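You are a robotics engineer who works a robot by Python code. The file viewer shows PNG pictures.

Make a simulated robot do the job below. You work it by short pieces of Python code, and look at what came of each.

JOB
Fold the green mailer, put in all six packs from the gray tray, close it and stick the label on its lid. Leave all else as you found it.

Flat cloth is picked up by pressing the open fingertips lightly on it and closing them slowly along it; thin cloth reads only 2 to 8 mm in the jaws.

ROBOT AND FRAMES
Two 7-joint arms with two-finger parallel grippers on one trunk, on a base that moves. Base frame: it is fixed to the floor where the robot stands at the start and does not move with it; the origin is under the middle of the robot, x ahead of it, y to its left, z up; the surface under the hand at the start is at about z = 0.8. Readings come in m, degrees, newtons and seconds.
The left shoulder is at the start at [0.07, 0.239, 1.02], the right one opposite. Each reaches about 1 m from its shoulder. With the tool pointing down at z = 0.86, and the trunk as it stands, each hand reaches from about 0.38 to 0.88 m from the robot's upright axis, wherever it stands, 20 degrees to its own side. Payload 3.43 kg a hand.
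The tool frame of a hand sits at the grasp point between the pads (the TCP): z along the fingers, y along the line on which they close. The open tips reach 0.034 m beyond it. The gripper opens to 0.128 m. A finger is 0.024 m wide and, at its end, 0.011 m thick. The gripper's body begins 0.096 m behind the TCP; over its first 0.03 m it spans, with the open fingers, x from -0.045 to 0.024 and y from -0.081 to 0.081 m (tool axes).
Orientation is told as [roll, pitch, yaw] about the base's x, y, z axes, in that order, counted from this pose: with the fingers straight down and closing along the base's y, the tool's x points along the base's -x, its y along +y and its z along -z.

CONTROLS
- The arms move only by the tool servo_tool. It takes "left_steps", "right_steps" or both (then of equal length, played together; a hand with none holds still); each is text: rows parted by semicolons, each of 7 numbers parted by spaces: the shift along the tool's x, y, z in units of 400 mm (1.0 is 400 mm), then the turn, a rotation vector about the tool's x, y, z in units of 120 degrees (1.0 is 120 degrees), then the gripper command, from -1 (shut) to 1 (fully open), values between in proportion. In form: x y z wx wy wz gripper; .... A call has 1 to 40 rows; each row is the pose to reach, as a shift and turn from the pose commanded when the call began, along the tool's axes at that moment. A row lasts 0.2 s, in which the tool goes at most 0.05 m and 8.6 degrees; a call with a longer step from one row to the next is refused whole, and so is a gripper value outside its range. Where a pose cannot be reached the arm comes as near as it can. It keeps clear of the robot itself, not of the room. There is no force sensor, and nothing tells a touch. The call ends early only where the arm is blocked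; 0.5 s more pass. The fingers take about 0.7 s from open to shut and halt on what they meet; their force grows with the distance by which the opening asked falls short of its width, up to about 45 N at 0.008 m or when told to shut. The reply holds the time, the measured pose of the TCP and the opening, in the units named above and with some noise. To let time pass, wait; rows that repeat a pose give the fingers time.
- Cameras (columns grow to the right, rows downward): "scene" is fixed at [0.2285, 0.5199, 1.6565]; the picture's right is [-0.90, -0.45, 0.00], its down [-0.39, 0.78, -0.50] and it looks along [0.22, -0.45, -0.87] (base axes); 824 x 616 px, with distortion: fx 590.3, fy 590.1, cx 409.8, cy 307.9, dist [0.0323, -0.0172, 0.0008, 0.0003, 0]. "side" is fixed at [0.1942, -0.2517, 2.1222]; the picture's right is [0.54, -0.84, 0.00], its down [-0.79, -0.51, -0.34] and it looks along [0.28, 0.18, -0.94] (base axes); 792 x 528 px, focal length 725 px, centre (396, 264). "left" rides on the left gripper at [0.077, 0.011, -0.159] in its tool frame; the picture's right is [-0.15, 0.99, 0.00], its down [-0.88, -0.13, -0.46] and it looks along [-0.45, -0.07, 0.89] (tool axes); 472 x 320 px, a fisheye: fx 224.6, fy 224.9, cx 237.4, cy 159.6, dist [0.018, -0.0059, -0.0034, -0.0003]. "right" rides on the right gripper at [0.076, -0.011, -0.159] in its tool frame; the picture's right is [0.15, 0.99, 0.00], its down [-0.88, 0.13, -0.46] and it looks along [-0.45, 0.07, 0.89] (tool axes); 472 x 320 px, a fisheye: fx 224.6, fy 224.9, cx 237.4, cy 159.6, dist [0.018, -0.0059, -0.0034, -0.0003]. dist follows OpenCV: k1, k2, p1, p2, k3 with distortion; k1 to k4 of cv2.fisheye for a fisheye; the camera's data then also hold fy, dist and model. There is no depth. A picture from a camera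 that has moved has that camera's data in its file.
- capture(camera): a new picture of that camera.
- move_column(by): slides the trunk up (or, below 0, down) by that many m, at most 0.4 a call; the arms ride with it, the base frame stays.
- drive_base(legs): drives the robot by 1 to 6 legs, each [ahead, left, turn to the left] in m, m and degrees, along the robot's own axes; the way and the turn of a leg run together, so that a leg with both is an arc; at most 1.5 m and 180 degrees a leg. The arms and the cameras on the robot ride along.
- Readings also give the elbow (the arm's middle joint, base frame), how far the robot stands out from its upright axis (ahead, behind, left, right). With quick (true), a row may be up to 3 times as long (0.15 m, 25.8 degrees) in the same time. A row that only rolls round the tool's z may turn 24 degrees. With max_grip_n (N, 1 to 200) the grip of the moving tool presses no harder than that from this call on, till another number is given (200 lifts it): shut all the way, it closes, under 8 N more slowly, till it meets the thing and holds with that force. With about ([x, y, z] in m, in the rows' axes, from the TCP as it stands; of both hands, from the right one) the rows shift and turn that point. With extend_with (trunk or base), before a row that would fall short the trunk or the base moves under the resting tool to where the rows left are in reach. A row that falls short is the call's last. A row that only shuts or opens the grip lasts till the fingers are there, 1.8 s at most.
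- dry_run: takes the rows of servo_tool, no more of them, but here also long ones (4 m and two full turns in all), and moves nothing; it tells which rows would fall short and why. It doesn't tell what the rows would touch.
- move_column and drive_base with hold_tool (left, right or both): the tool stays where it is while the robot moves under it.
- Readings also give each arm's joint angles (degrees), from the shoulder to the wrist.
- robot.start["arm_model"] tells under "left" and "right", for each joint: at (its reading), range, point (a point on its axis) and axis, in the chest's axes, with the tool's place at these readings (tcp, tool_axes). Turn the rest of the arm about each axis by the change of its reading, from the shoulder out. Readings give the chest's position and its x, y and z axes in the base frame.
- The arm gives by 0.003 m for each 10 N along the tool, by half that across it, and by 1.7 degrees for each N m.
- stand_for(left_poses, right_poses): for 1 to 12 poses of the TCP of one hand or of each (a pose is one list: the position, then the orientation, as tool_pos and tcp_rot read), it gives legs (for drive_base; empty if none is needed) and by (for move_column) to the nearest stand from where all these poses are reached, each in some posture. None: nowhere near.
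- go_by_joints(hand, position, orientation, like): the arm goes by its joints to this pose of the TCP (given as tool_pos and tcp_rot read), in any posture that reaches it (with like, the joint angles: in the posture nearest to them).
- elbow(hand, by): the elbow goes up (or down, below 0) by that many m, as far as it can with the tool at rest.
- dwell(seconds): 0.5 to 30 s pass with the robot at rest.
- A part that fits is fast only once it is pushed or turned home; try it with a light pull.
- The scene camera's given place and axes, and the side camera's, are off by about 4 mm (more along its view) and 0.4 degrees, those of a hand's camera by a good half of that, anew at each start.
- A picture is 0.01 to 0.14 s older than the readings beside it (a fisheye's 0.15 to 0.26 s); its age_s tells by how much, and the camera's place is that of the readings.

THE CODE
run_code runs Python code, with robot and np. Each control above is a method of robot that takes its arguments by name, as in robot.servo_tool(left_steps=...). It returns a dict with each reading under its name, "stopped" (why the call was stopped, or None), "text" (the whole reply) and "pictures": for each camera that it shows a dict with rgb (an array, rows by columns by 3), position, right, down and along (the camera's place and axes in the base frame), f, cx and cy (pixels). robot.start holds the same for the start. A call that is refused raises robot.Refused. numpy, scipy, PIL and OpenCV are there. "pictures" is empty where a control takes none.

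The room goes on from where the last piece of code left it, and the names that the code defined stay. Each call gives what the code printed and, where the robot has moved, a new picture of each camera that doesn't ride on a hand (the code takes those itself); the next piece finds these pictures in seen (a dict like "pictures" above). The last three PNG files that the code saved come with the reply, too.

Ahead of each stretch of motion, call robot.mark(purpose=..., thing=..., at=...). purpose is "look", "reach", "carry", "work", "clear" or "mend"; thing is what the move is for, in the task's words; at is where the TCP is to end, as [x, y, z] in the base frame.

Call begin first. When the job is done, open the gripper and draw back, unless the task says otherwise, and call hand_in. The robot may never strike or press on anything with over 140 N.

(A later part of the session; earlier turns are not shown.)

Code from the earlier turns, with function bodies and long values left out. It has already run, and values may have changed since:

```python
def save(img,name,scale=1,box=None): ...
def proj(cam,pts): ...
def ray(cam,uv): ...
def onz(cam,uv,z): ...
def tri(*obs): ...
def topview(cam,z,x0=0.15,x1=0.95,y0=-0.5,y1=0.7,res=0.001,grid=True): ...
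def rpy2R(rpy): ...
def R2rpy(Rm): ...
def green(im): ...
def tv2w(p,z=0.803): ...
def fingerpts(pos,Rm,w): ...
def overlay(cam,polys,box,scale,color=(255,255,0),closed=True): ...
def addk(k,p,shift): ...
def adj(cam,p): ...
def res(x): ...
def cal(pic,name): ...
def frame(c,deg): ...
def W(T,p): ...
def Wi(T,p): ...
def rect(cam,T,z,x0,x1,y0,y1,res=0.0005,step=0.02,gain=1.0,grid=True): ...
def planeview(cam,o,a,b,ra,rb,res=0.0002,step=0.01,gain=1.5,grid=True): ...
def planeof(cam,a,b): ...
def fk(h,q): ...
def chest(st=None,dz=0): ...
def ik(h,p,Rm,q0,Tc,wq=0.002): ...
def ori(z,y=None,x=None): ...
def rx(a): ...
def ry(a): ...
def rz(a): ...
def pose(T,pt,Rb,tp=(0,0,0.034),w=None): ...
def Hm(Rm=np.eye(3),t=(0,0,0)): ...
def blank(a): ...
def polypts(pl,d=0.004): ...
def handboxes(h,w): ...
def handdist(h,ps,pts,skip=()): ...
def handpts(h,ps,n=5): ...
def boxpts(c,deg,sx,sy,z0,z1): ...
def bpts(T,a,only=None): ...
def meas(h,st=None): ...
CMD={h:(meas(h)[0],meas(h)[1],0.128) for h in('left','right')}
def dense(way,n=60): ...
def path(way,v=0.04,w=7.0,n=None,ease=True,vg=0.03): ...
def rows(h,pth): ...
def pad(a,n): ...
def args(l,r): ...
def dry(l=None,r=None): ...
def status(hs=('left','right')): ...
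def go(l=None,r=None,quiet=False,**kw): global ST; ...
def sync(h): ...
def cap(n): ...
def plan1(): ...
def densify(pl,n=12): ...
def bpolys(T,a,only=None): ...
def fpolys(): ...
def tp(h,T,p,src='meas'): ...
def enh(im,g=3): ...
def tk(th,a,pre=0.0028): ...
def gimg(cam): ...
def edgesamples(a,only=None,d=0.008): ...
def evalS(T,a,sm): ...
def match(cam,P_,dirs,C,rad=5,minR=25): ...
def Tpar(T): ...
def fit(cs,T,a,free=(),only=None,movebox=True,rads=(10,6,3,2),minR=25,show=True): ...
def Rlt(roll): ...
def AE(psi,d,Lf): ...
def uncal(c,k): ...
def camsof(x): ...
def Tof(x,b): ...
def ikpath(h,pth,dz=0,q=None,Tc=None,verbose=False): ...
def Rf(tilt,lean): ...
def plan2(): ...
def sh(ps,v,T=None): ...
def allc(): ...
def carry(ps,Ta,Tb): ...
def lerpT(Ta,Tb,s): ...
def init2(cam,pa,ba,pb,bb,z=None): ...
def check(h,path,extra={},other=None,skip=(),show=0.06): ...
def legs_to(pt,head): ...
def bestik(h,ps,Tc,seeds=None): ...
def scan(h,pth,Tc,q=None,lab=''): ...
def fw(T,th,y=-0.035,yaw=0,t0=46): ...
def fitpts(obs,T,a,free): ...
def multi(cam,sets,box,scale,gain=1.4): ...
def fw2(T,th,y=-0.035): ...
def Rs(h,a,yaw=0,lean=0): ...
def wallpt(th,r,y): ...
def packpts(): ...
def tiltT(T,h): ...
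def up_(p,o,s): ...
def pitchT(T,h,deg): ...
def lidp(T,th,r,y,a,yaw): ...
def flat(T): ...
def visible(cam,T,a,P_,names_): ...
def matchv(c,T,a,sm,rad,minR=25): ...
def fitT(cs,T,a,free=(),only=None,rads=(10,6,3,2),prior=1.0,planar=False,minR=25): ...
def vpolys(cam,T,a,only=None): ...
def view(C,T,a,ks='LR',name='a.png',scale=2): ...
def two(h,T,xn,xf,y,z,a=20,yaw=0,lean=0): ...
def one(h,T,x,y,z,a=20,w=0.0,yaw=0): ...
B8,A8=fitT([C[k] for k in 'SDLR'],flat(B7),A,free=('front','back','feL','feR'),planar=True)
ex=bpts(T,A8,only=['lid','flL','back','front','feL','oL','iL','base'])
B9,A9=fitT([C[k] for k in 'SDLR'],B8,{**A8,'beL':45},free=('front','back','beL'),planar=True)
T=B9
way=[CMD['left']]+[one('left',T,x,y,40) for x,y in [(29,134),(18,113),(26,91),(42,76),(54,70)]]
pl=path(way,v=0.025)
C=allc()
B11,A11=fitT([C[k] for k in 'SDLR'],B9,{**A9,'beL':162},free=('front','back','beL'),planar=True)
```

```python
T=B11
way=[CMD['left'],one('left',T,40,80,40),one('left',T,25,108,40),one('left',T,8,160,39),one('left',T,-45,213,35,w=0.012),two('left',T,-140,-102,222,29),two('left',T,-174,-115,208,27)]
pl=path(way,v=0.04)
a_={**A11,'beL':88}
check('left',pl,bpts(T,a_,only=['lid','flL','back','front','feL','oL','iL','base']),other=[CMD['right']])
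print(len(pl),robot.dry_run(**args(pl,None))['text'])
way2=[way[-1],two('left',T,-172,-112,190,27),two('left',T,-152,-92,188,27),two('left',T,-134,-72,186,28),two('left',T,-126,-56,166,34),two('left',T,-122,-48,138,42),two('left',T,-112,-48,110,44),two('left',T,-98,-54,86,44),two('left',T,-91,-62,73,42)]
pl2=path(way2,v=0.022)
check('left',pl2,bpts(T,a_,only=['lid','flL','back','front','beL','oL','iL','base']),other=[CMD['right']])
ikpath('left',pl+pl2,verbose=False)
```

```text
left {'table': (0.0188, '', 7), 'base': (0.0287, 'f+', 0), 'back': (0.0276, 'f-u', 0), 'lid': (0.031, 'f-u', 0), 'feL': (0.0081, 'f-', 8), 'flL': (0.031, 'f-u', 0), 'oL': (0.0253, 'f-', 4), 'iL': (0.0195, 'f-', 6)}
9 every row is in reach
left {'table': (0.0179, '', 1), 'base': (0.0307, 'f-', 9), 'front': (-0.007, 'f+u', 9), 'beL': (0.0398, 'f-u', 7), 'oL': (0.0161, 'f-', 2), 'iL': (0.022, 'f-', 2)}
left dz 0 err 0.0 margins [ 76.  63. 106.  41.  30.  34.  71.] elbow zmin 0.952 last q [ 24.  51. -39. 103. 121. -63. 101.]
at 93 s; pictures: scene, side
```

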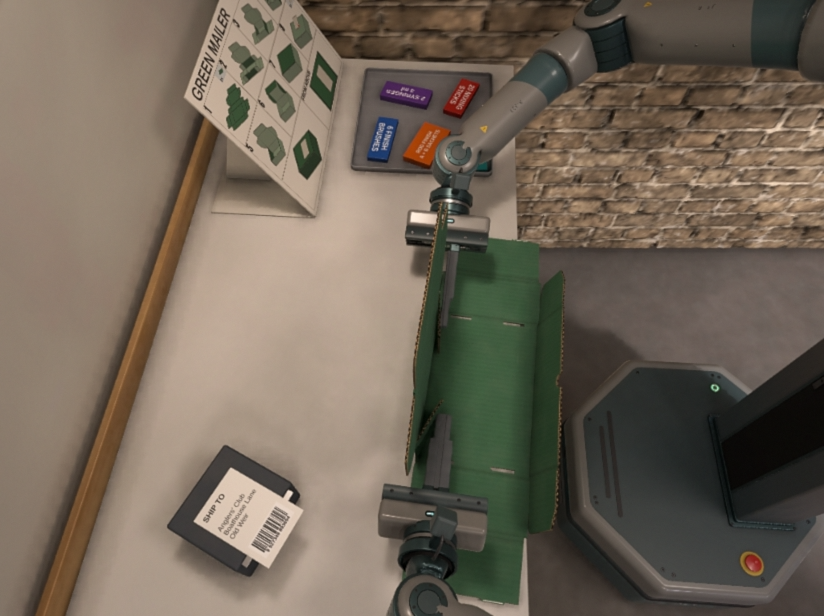

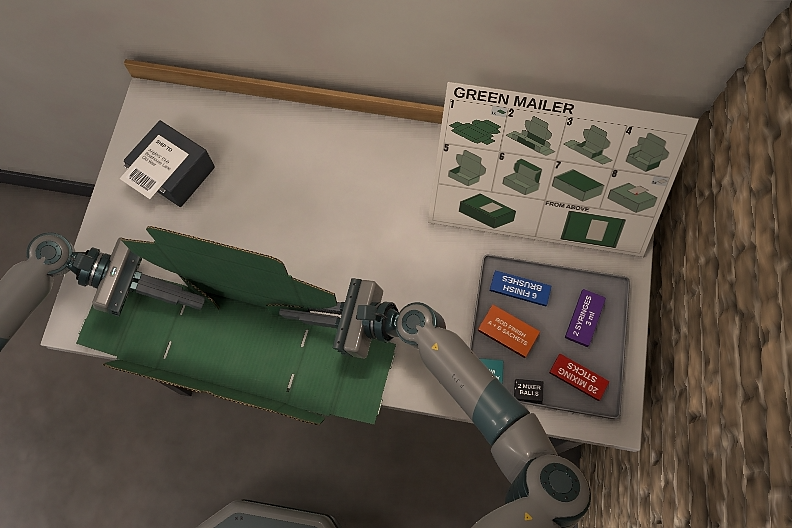

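```python
way=[CMD['left'],one('left',T,40,80,40),one('left',T,25,108,40),one('left',T,8,162,39),one('left',T,-45,217,35,w=0.012),two('left',T,-142,-104,226,29),two('left',T,-175,-117,210,27)]
pl=path(way,v=0.04)
robot.mark(purpose='reach',thing='green mailer, left front ear',at=list(way[-1][0]))
go(pl,None)
C=allc()
B12,A12=fitT([C[k] for k in 'SDLR'],B11,{**A11,'beL':88},free=('front','back','beL','feL'),planar=True)
view(C,B12,A12,'LR','v.png')
```

```text
left pos [0.0742 0.351  0.8402] err mm(box) [ 0.6  0.3 -0.9] rot err [-0.4  -0.06  0.01] w 0.0577 q [  9.  64. -29.  98. 134. -71.  82.] elb [-0.3158, 0.518, 1.0127]
right pos [0.3956 0.0898 0.8544] err mm(box) [ 1.5  0.9 -1.7] rot err [-0.    0.03 -0.02] w 0.0084 q [ 56.  41. -78.  88. -43.  38. -84.] elb [0.3291, -0.4162, 1.0202]
t 95.8 chest [-0.1923, -0.1003, 1.2099]
fitT [-1.9  0.3  0.   0.   0.  -0.2] {'front': 73.0, 'back': 89.4, 'beL': 84.1, 'feL': -2.8} [162, 203, 129, 71] 0.5
at 96 s; pictures: scene, side, v.png
```

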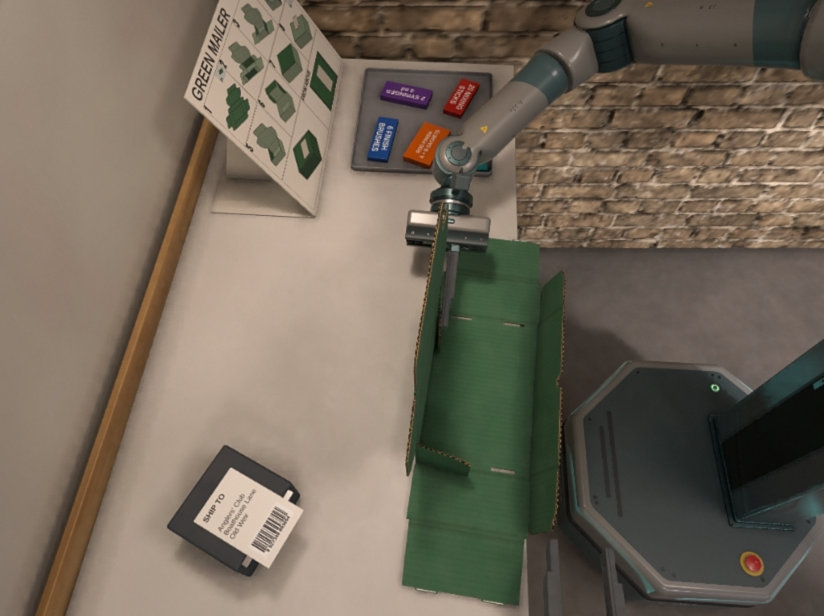

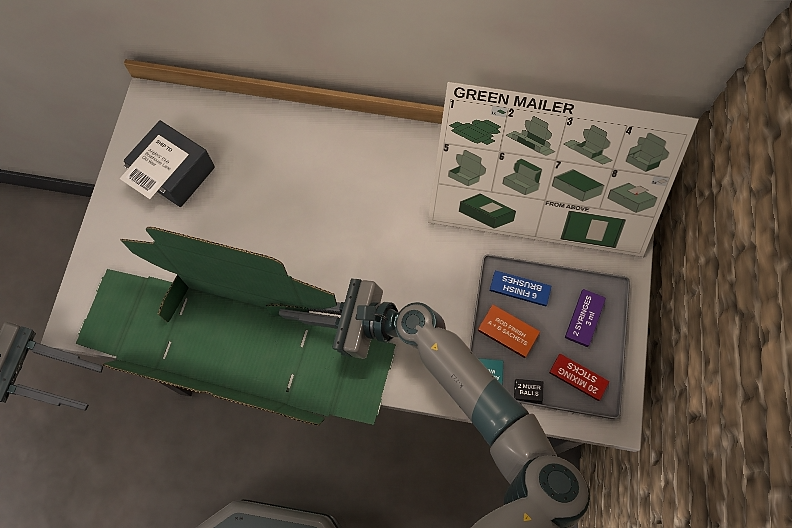

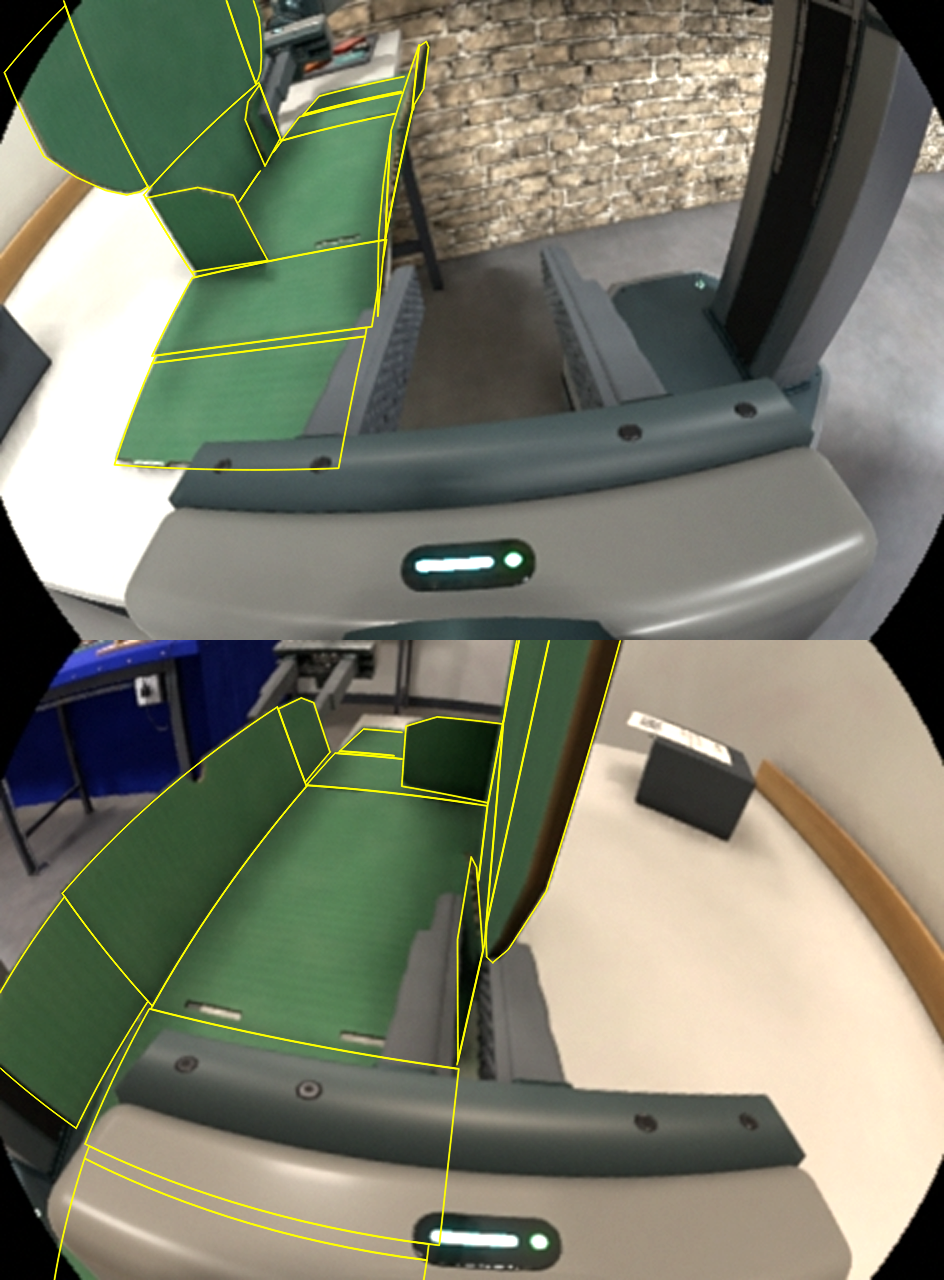

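```python
T=B12
way=[CMD['left'],two('left',T,-172,-113,192,27),two('left',T,-154,-94,187,27),two('left',T,-134,-72,185,28),two('left',T,-126,-56,166,33)]
pl=path(way,v=0.018)
robot.mark(purpose='work',thing='green mailer, left front ear',at=list(way[-1][0]))
go(pl,None)
C=allc()
B13,A13=fitT([C[k] for k in 'SDLR'],B12,{**A12,'feL':45,'front':82},free=('front','back','feL'),planar=True,rads=(14,8,4,2))
view(C,B13,A13,'LR','v.png')
```

```text
left pos [0.1377 0.3278 0.8481] err mm(box) [-0.2  1.9  1. ] rot err [0.   0.24 0.11] w 0.0703 q [ 19.  58. -34.  96. 129. -70.  90.] elb [-0.2667, 0.5089, 0.9853]
right pos [0.3959 0.0901 0.8544] err mm(box) [ 1.9  1.1 -1.7] rot err [ 0.   -0.07 -0.1 ] w 0.0084 q [ 56.  41. -78.  88. -43.  38. -84.] elb [0.3312, -0.4194, 1.0239]
t 97.7 chest [-0.1922, -0.0998, 1.2082]
fitT [ 1.2  1.   0.  -0.  -0.  -0.1] {'front': 76.3, 'back': 89.6, 'feL': 51.7} [168, 203, 130, 54] 0.52
at 98 s; pictures: scene, side, v.png
```

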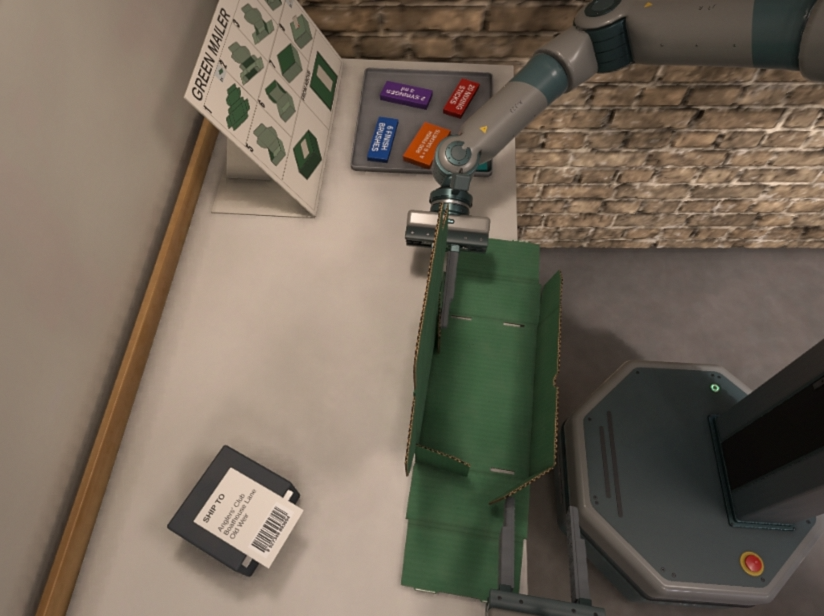

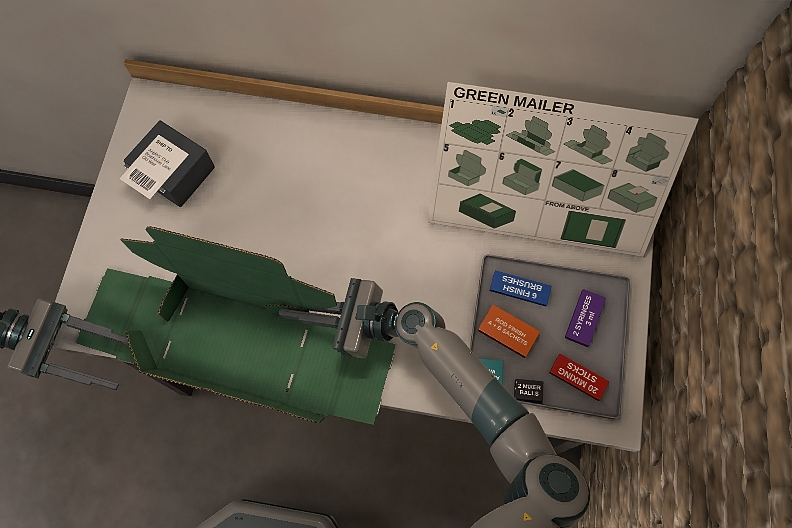

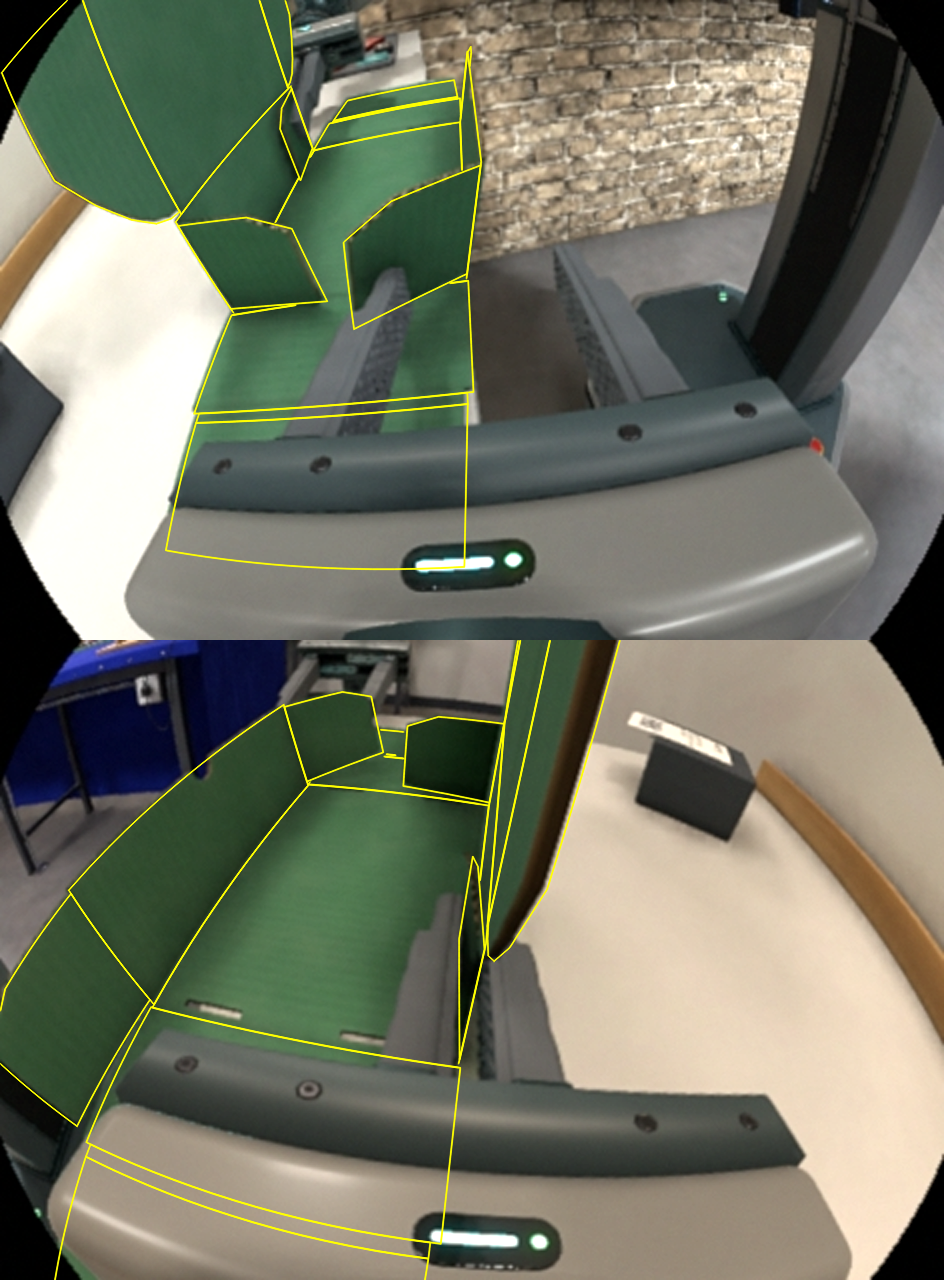

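```python
T=B13
way=[CMD['left'],two('left',T,-122,-48,138,41),two('left',T,-114,-48,110,44),two('left',T,-100,-54,86,44),two('left',T,-88,-66,73,42)]
pl=path(way,v=0.025,vg=0.018)
print(len(pl))
robot.mark(purpose='work',thing='green mailer, left front ear',at=list(way[-1][0]))
go(pl,None)
C=allc()
B14,A14=fitT([C[k] for k in 'SDLR'],B13,{**A13,'feL':164,'front':87},free=('front','back','feL'),planar=True,rads=(10,6,3,2))
view(C,B14,A14,'LR','v.png')
```

```text
6
left pos [0.1717 0.2559 0.8569] err mm(box) [-4.8 15.1  0.8] rot err [ 0.31  0.2  -1.14] w 0.0238 q [ 24.  52. -38. 103. 122. -65.  99.] elb [-0.2328, 0.4969, 0.9626]
right pos [0.4075 0.0758 0.8571] err mm(box) [  8.2 -16.3   1. ] rot err [-0.16 -0.77  2.92] w 0.0108 q [ 56.  41. -77.  85. -41.  44. -87.] elb [0.3283, -0.4187, 1.0232]
t 99.3 chest [-0.1918, -0.1001, 1.2082]
fitT [-3.8  6.4  0.   0.   0.   2.5] {'front': 91.9, 'back': 89.9, 'feL': 163.2} [68, 54, 35, 25] 0.84
at 99 s; pictures: scene, side, v.png
```

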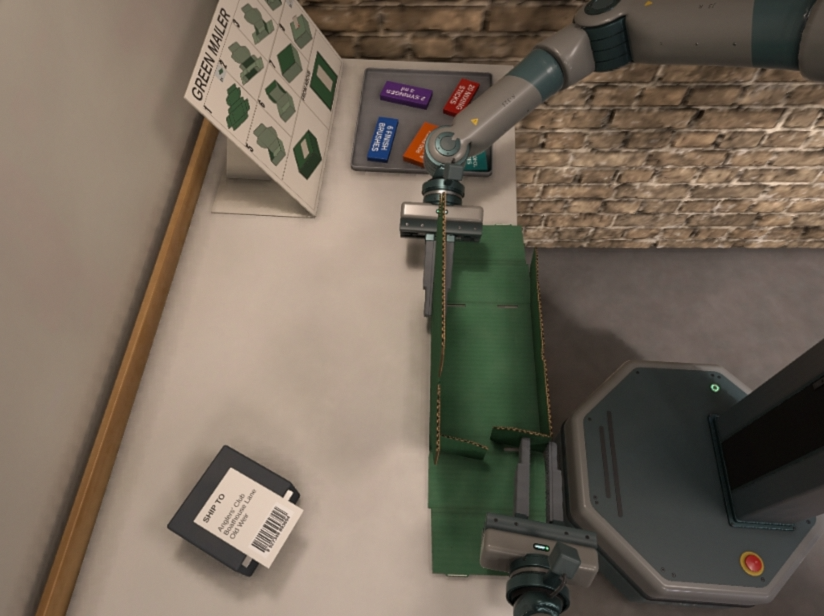

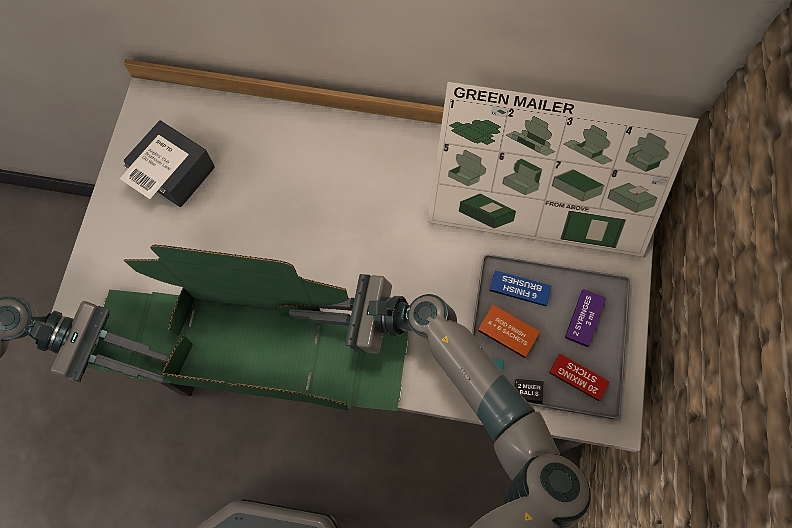

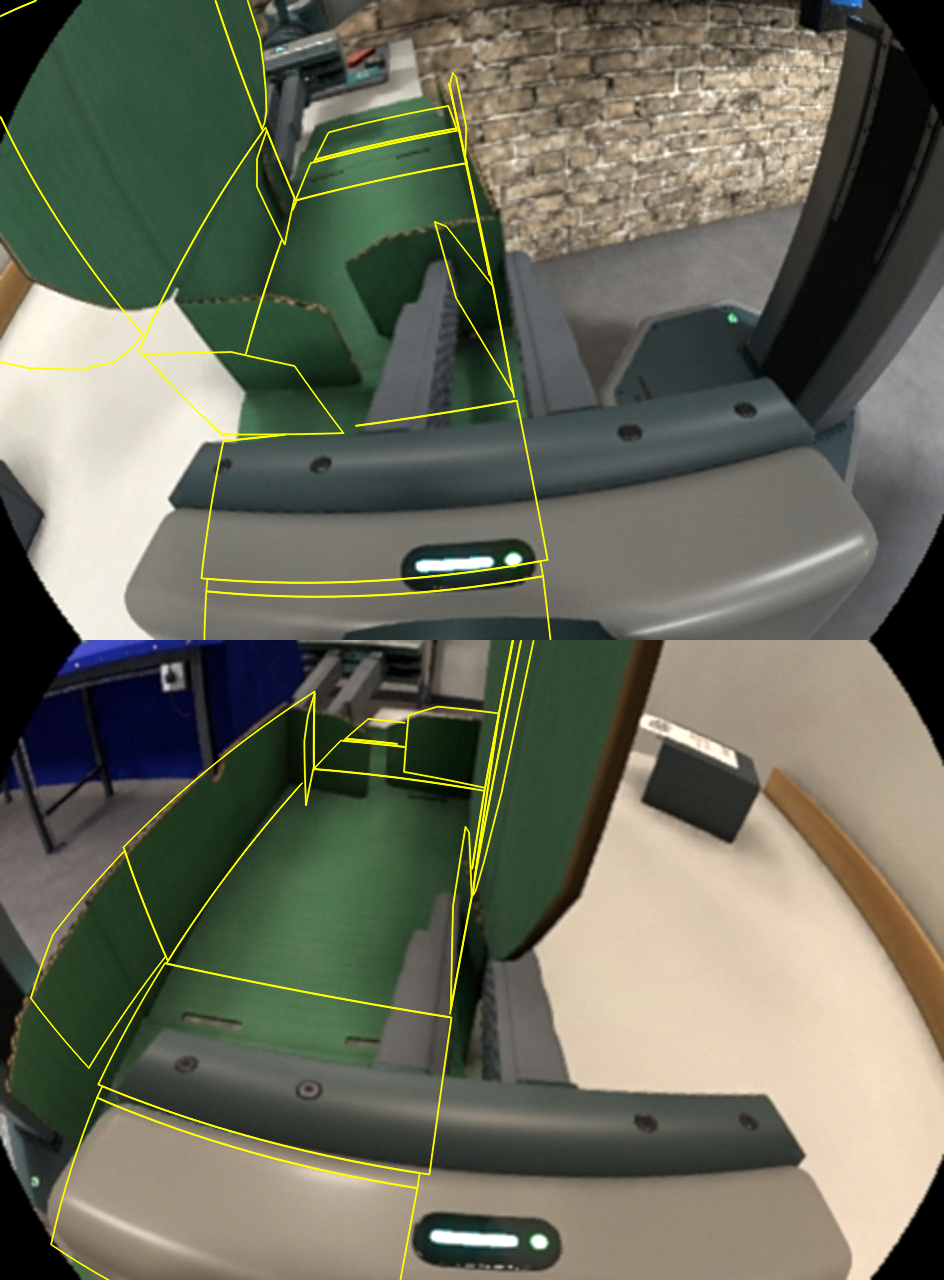

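```python
save(enh(C['L']['rgb'],1.6),'l.png',5,(150,70,330,230))
save(enh(C['S']['rgb'],1.6),'s.png',6,(420,390,600,540))
save(enh(C['D']['rgb'],1.6),'d.png',6,(70,270,250,420))
print(tp('left',B13,(0,0.012,.034)),tp('left',B13,(0,-0.012,.034)))
```

```text
[-94.9  88.3  42.6] [-70.9  87.8  42.6]
at 99 s; pictures: l.png, s.png, d.png
```

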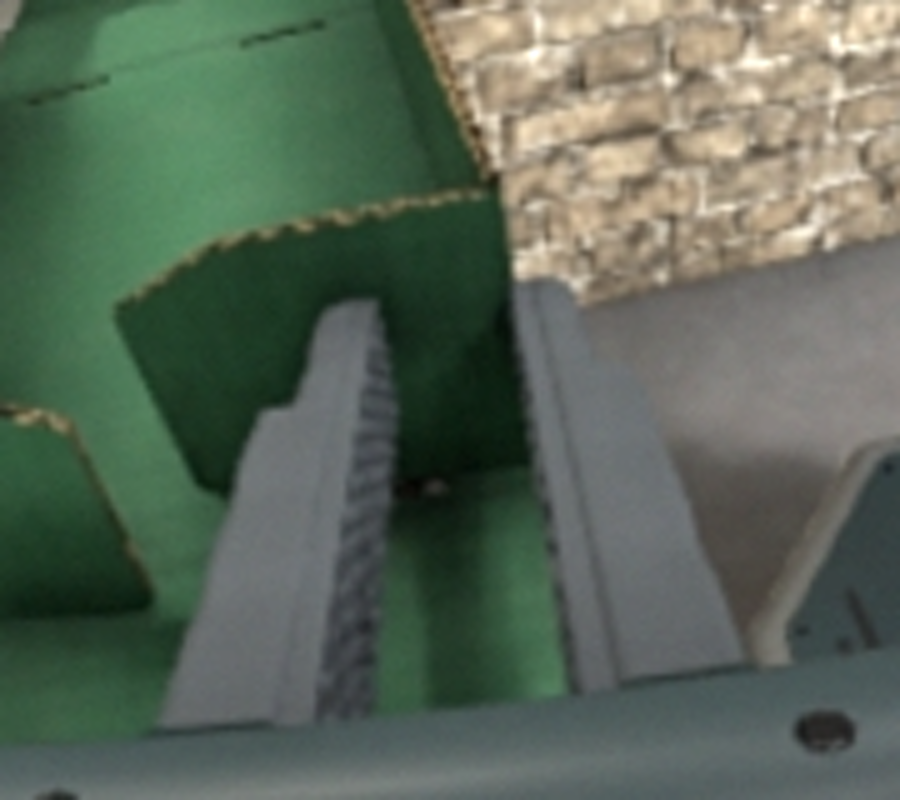

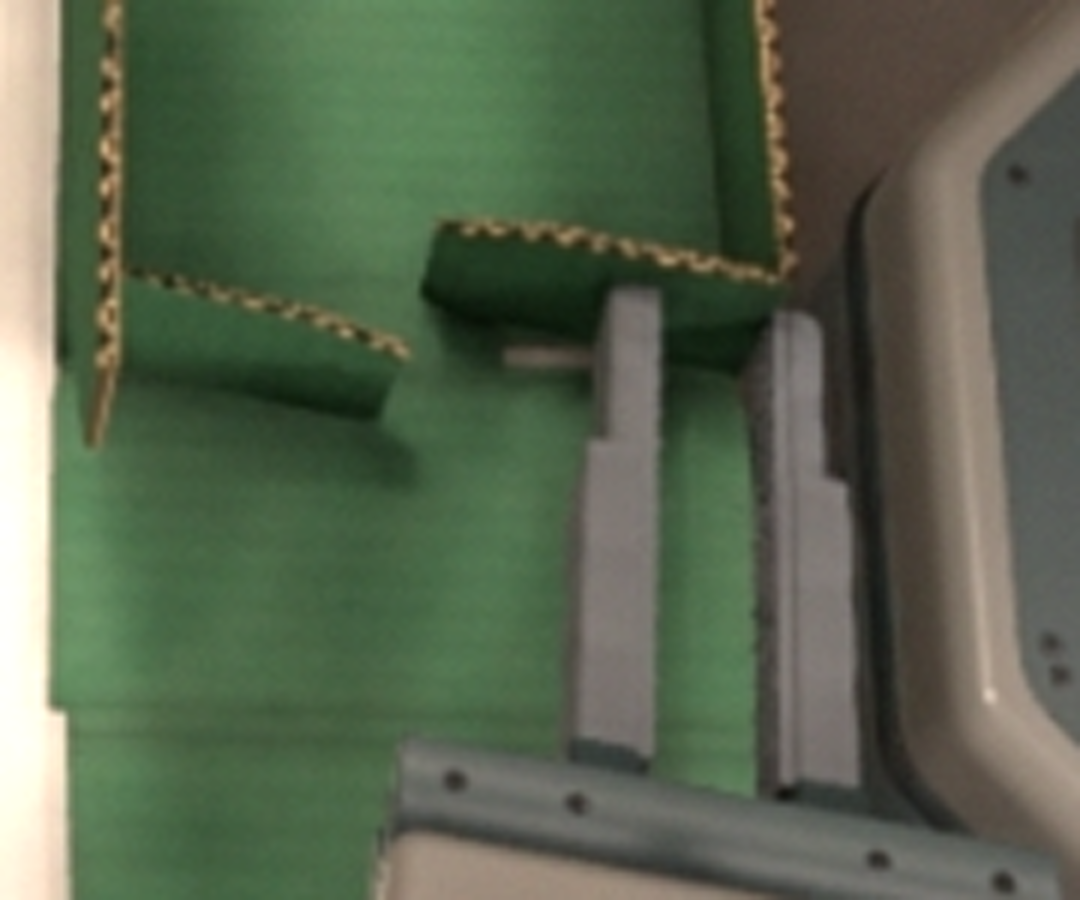

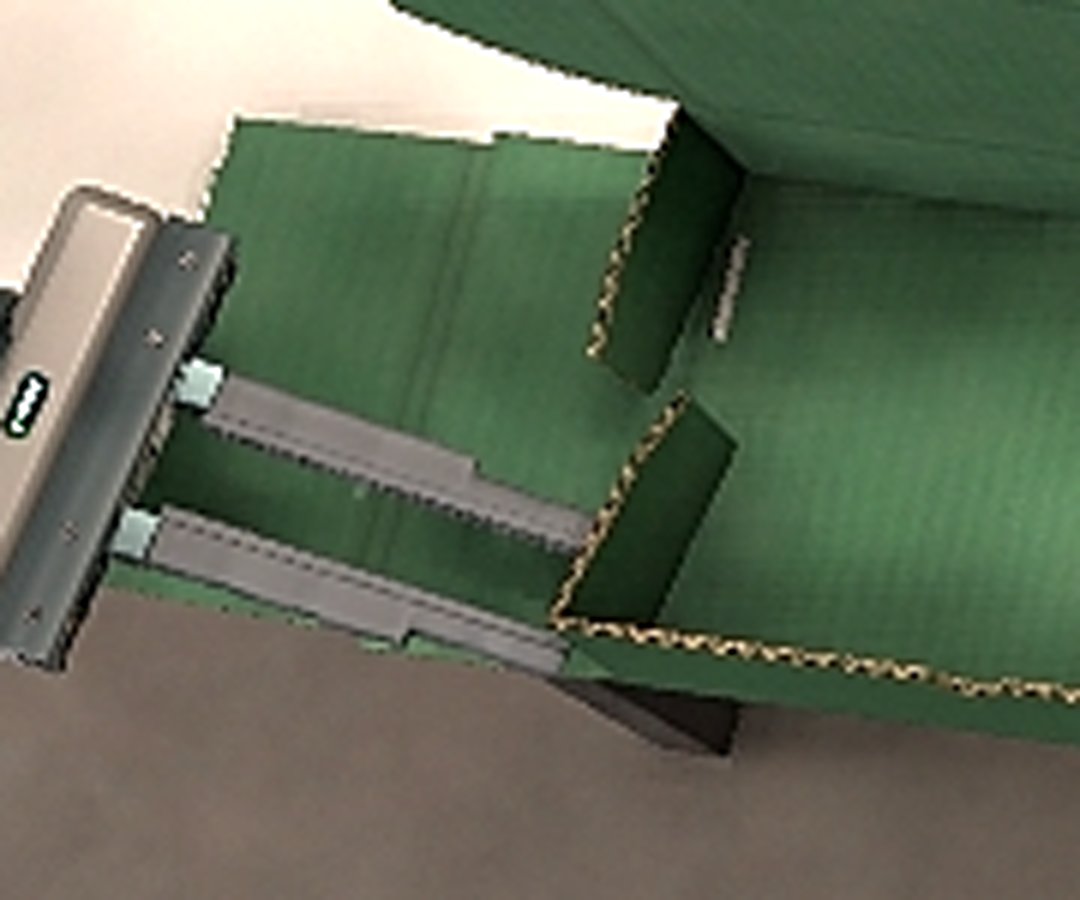

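```python
T=B13
way=[CMD['left'],two('left',T,-92,-68,95,42),two('left',T,-125,-62,122,42)]
pl=path(way,v=0.025,vg=0.025)
print(len(pl))
robot.mark(purpose='mend',thing='green mailer, left front ear',at=list(way[-1][0]))
go(pl,None)
C=allc()
Tg=B13@Hm(rz(5),(-0.007,-0.008,0))
B14,A14=fitT([C[k] for k in 'SDLR'],Tg,{**A13,'feL':90,'front':75},free=('front','back','feL'),planar=True,rads=(20,14,10,6,3,2))
view(C,B14,A14,'LR','v.png')
```

```text
4
left pos [0.1509 0.2839 0.8567] err mm(box) [ 0.  -1.   0.6] rot err [-0.1   0.21 -0.24] w 0.0636 q [ 20.  56. -36. 102. 126. -66.  95.] elb [-0.2523, 0.503, 0.9756]
right pos [0.3936 0.0893 0.856 ] err mm(box) [-0.6  1.  -0.1] rot err [-0.    0.14  0.26] w 0.0084 q [ 56.  41. -78.  88. -43.  39. -84.] elb [0.3281, -0.4176, 1.0204]
t 100.6 chest [-0.1922, -0.1, 1.2082]
fitT [ 6.7  6.   0.  -0.3 -0.  -3.7] {'front': 65.1, 'back': 89.9, 'feL': 93.7} [151, 183, 131, 62] 0.51
at 101 s; pictures: scene, side, v.png
```

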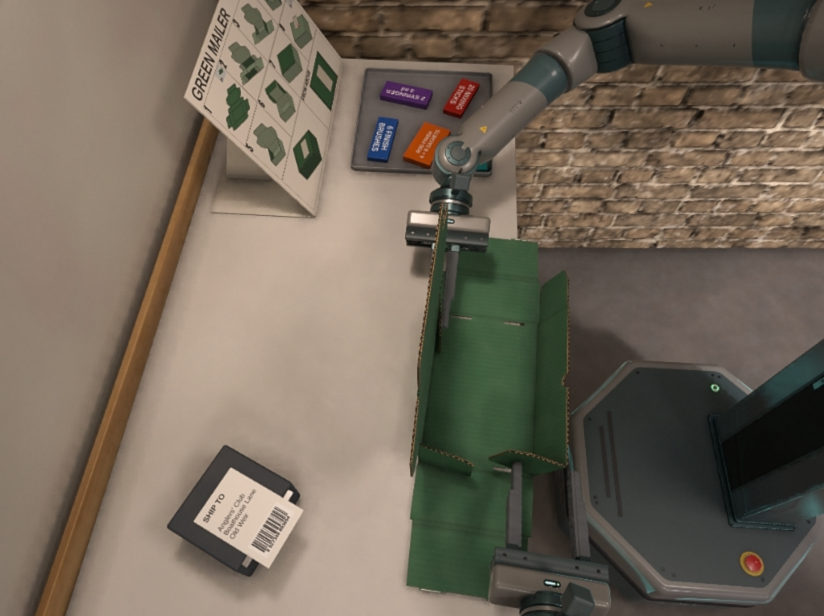

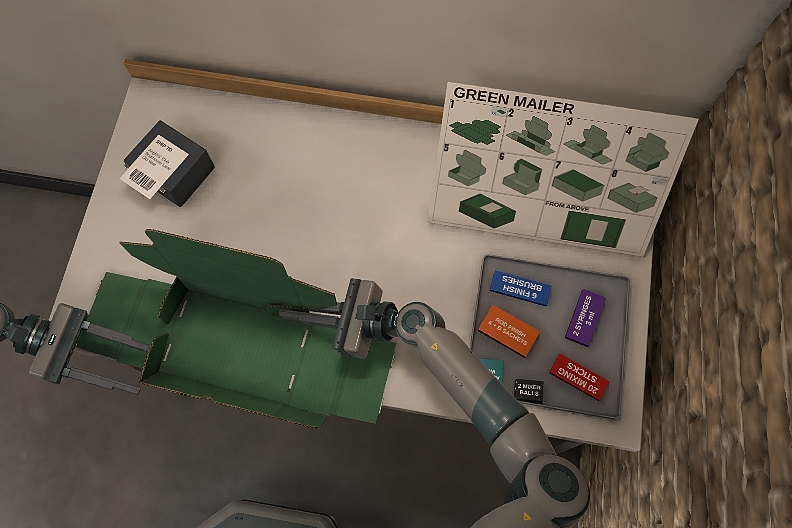

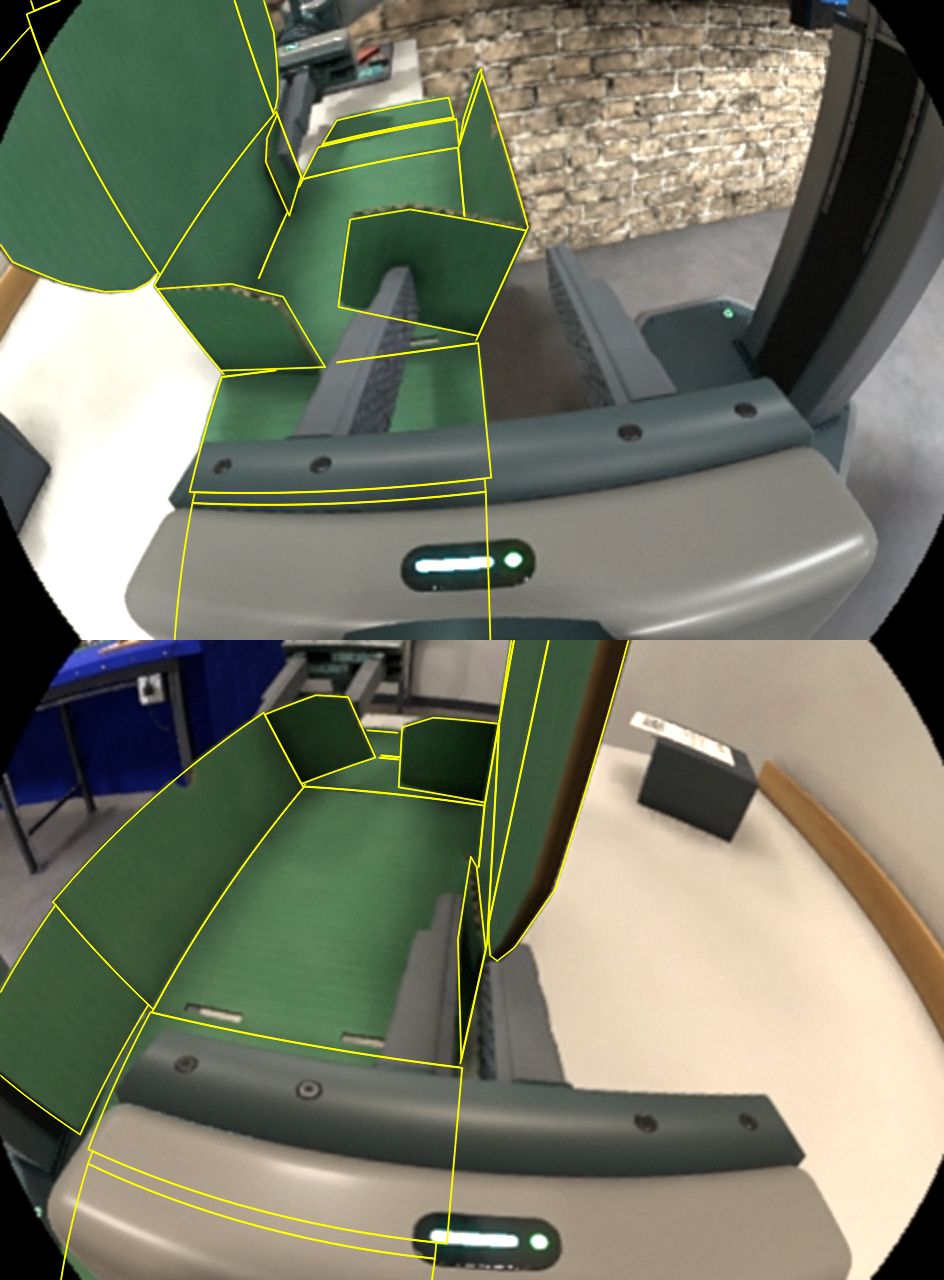

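```python
T=B14
print(tp('left',T,(0,0.0318,.034)),tp('left',T,(0,-0.0318,.034)))
way=[CMD['left'],two('left',T,-136,-56,112,41),two('left',T,-134,-54,98,41)]
pl=path(way,v=0.014,vg=0.025)
print(len(pl))
robot.mark(purpose='work',thing='green mailer, left front ear',at=list(way[-1][0]))
go(pl,None)
C=allc()
B15,A15=fitT([C[k] for k in 'SDLR'],B14,{**A14,'feL':120,'front':62},free=('front','back','feL'),planar=True,rads=(14,10,6,3,2))
view(C,B15,A15,'LR','v.png')
```

```text
[-121.9  125.3   42.7] [-58.3 123.6  42.5]
4
left pos [0.1538 0.2583 0.8566] err mm(box) [-0.8  1.3  1.5] rot err [-0.2  0.2 -0.1] w 0.0796 q [ 20.  55. -37. 106. 124. -62.  98.] elb [-0.2534, 0.5022, 0.969]
right pos [0.394  0.0893 0.856 ] err mm(box) [-0.2  0.9 -0.1] rot err [-0.1   0.03  0.08] w 0.0084 q [ 56.  41. -78.  88. -43.  39. -84.] elb [0.3281, -0.4176, 1.0204]
t 101.8 chest [-0.1921, -0.1001, 1.2082]
fitT [-0.3 -1.   0.   0.  -0.  -0.4] {'front': 66.1, 'back': 89.7, 'feL': 122.9} [155, 182, 117, 74] 0.56
at 102 s; pictures: scene, side, v.png
```

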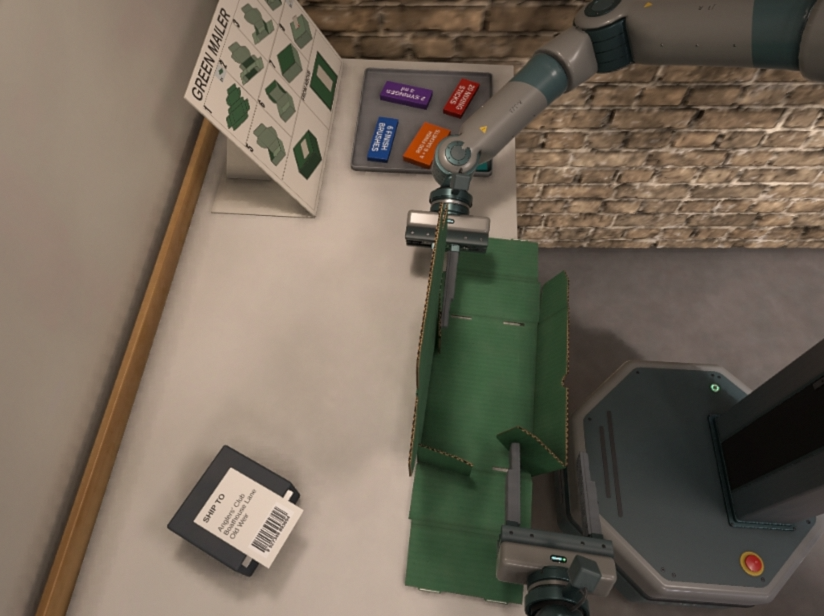

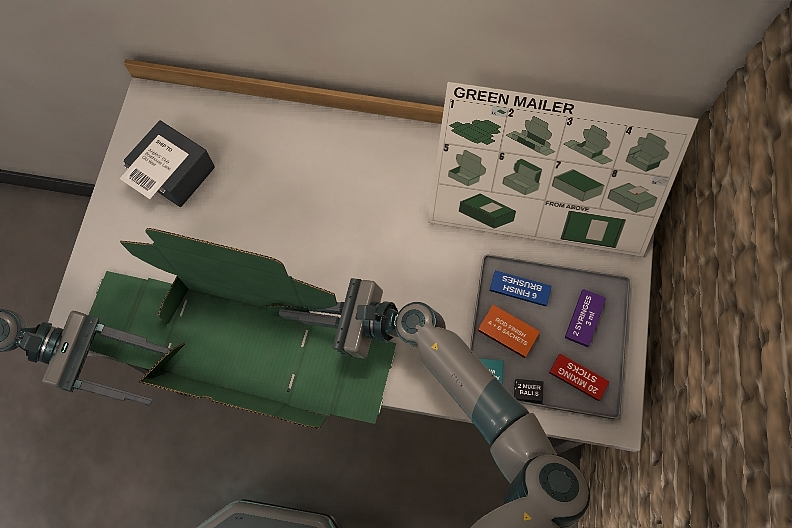

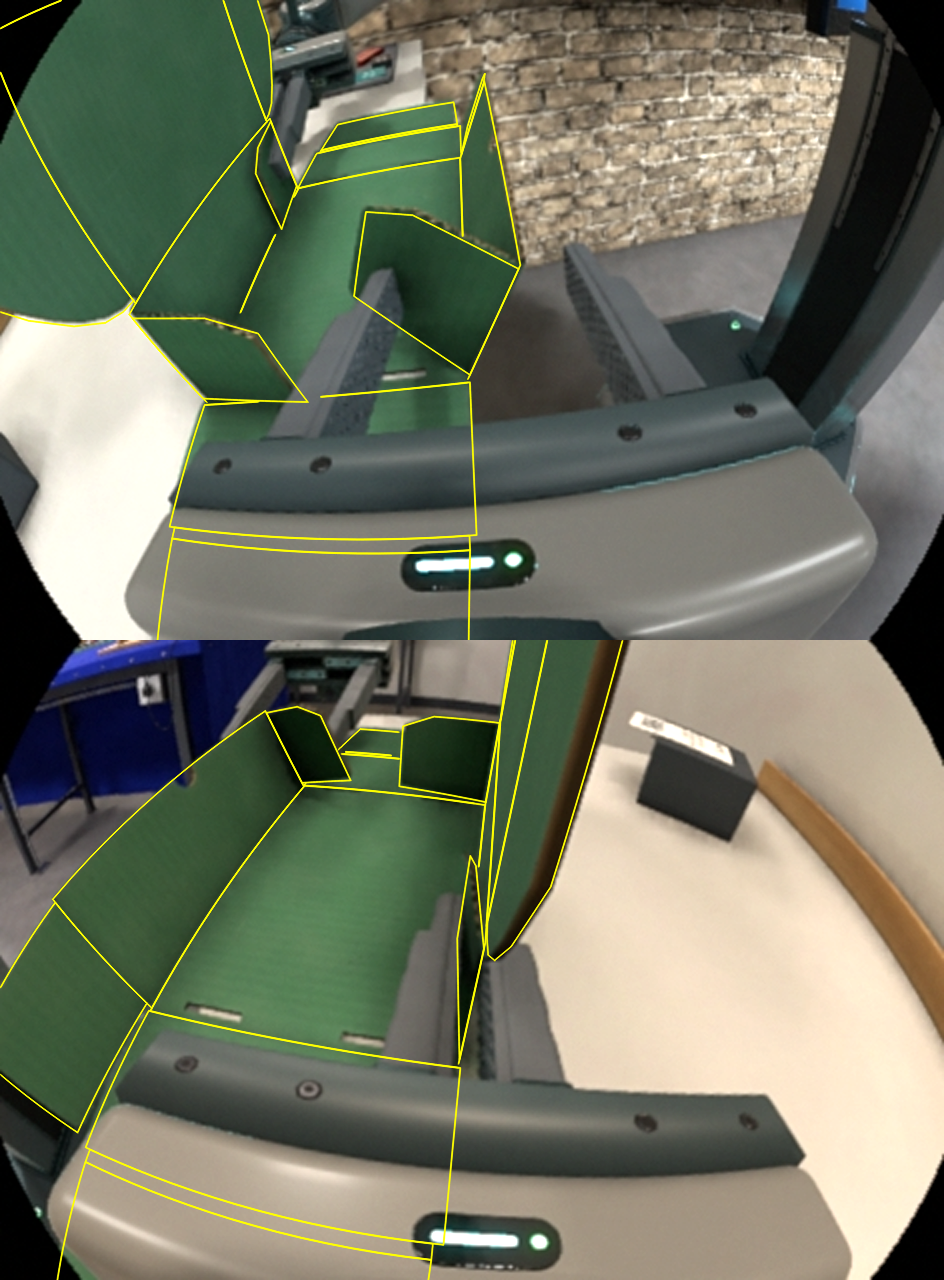

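```python
T=B15
way=[CMD['left'],two('left',T,-120,-57,84,41),two('left',T,-102,-61,76,41),two('left',T,-88,-67,73,41)]
pl=path(way,v=0.014,vg=0.016)
print(len(pl))
robot.mark(purpose='work',thing='green mailer, left front ear',at=list(way[-1][0]))
go(pl,None)
C=allc()
B16,A16=fitT([C[k] for k in 'SDLR'],B15,{**A15,'feL':164,'front':87},free=('front','back','feL'),planar=True,rads=(14,10,6,3,2))
view(C,B16,A16,'LR','v.png')
```

```text
5
left pos [0.1792 0.2396 0.856 ] err mm(box) [0.1 0.7 0.9] rot err [-0.2  -0.03 -0.21] w 0.0208 q [ 23.  51. -39. 105. 121. -61. 101.] elb [-0.2304, 0.4895, 0.9554]
right pos [0.3956 0.0897 0.8547] err mm(box) [ 1.5  0.8 -1.4] rot err [ 0.   -0.07 -0.1 ] w 0.0084 q [ 56.  41. -78.  88. -43.  38. -84.] elb [0.3285, -0.4232, 1.023]
t 103.2 chest [-0.1921, -0.1002, 1.2082]
fitT [ 1.3  0.4  0.   0.   0.  -0. ] {'front': 84.9, 'back': 89.9, 'feL': 163.9} [158, 202, 98, 102] 0.71
at 103 s; pictures: scene, side, v.png
```

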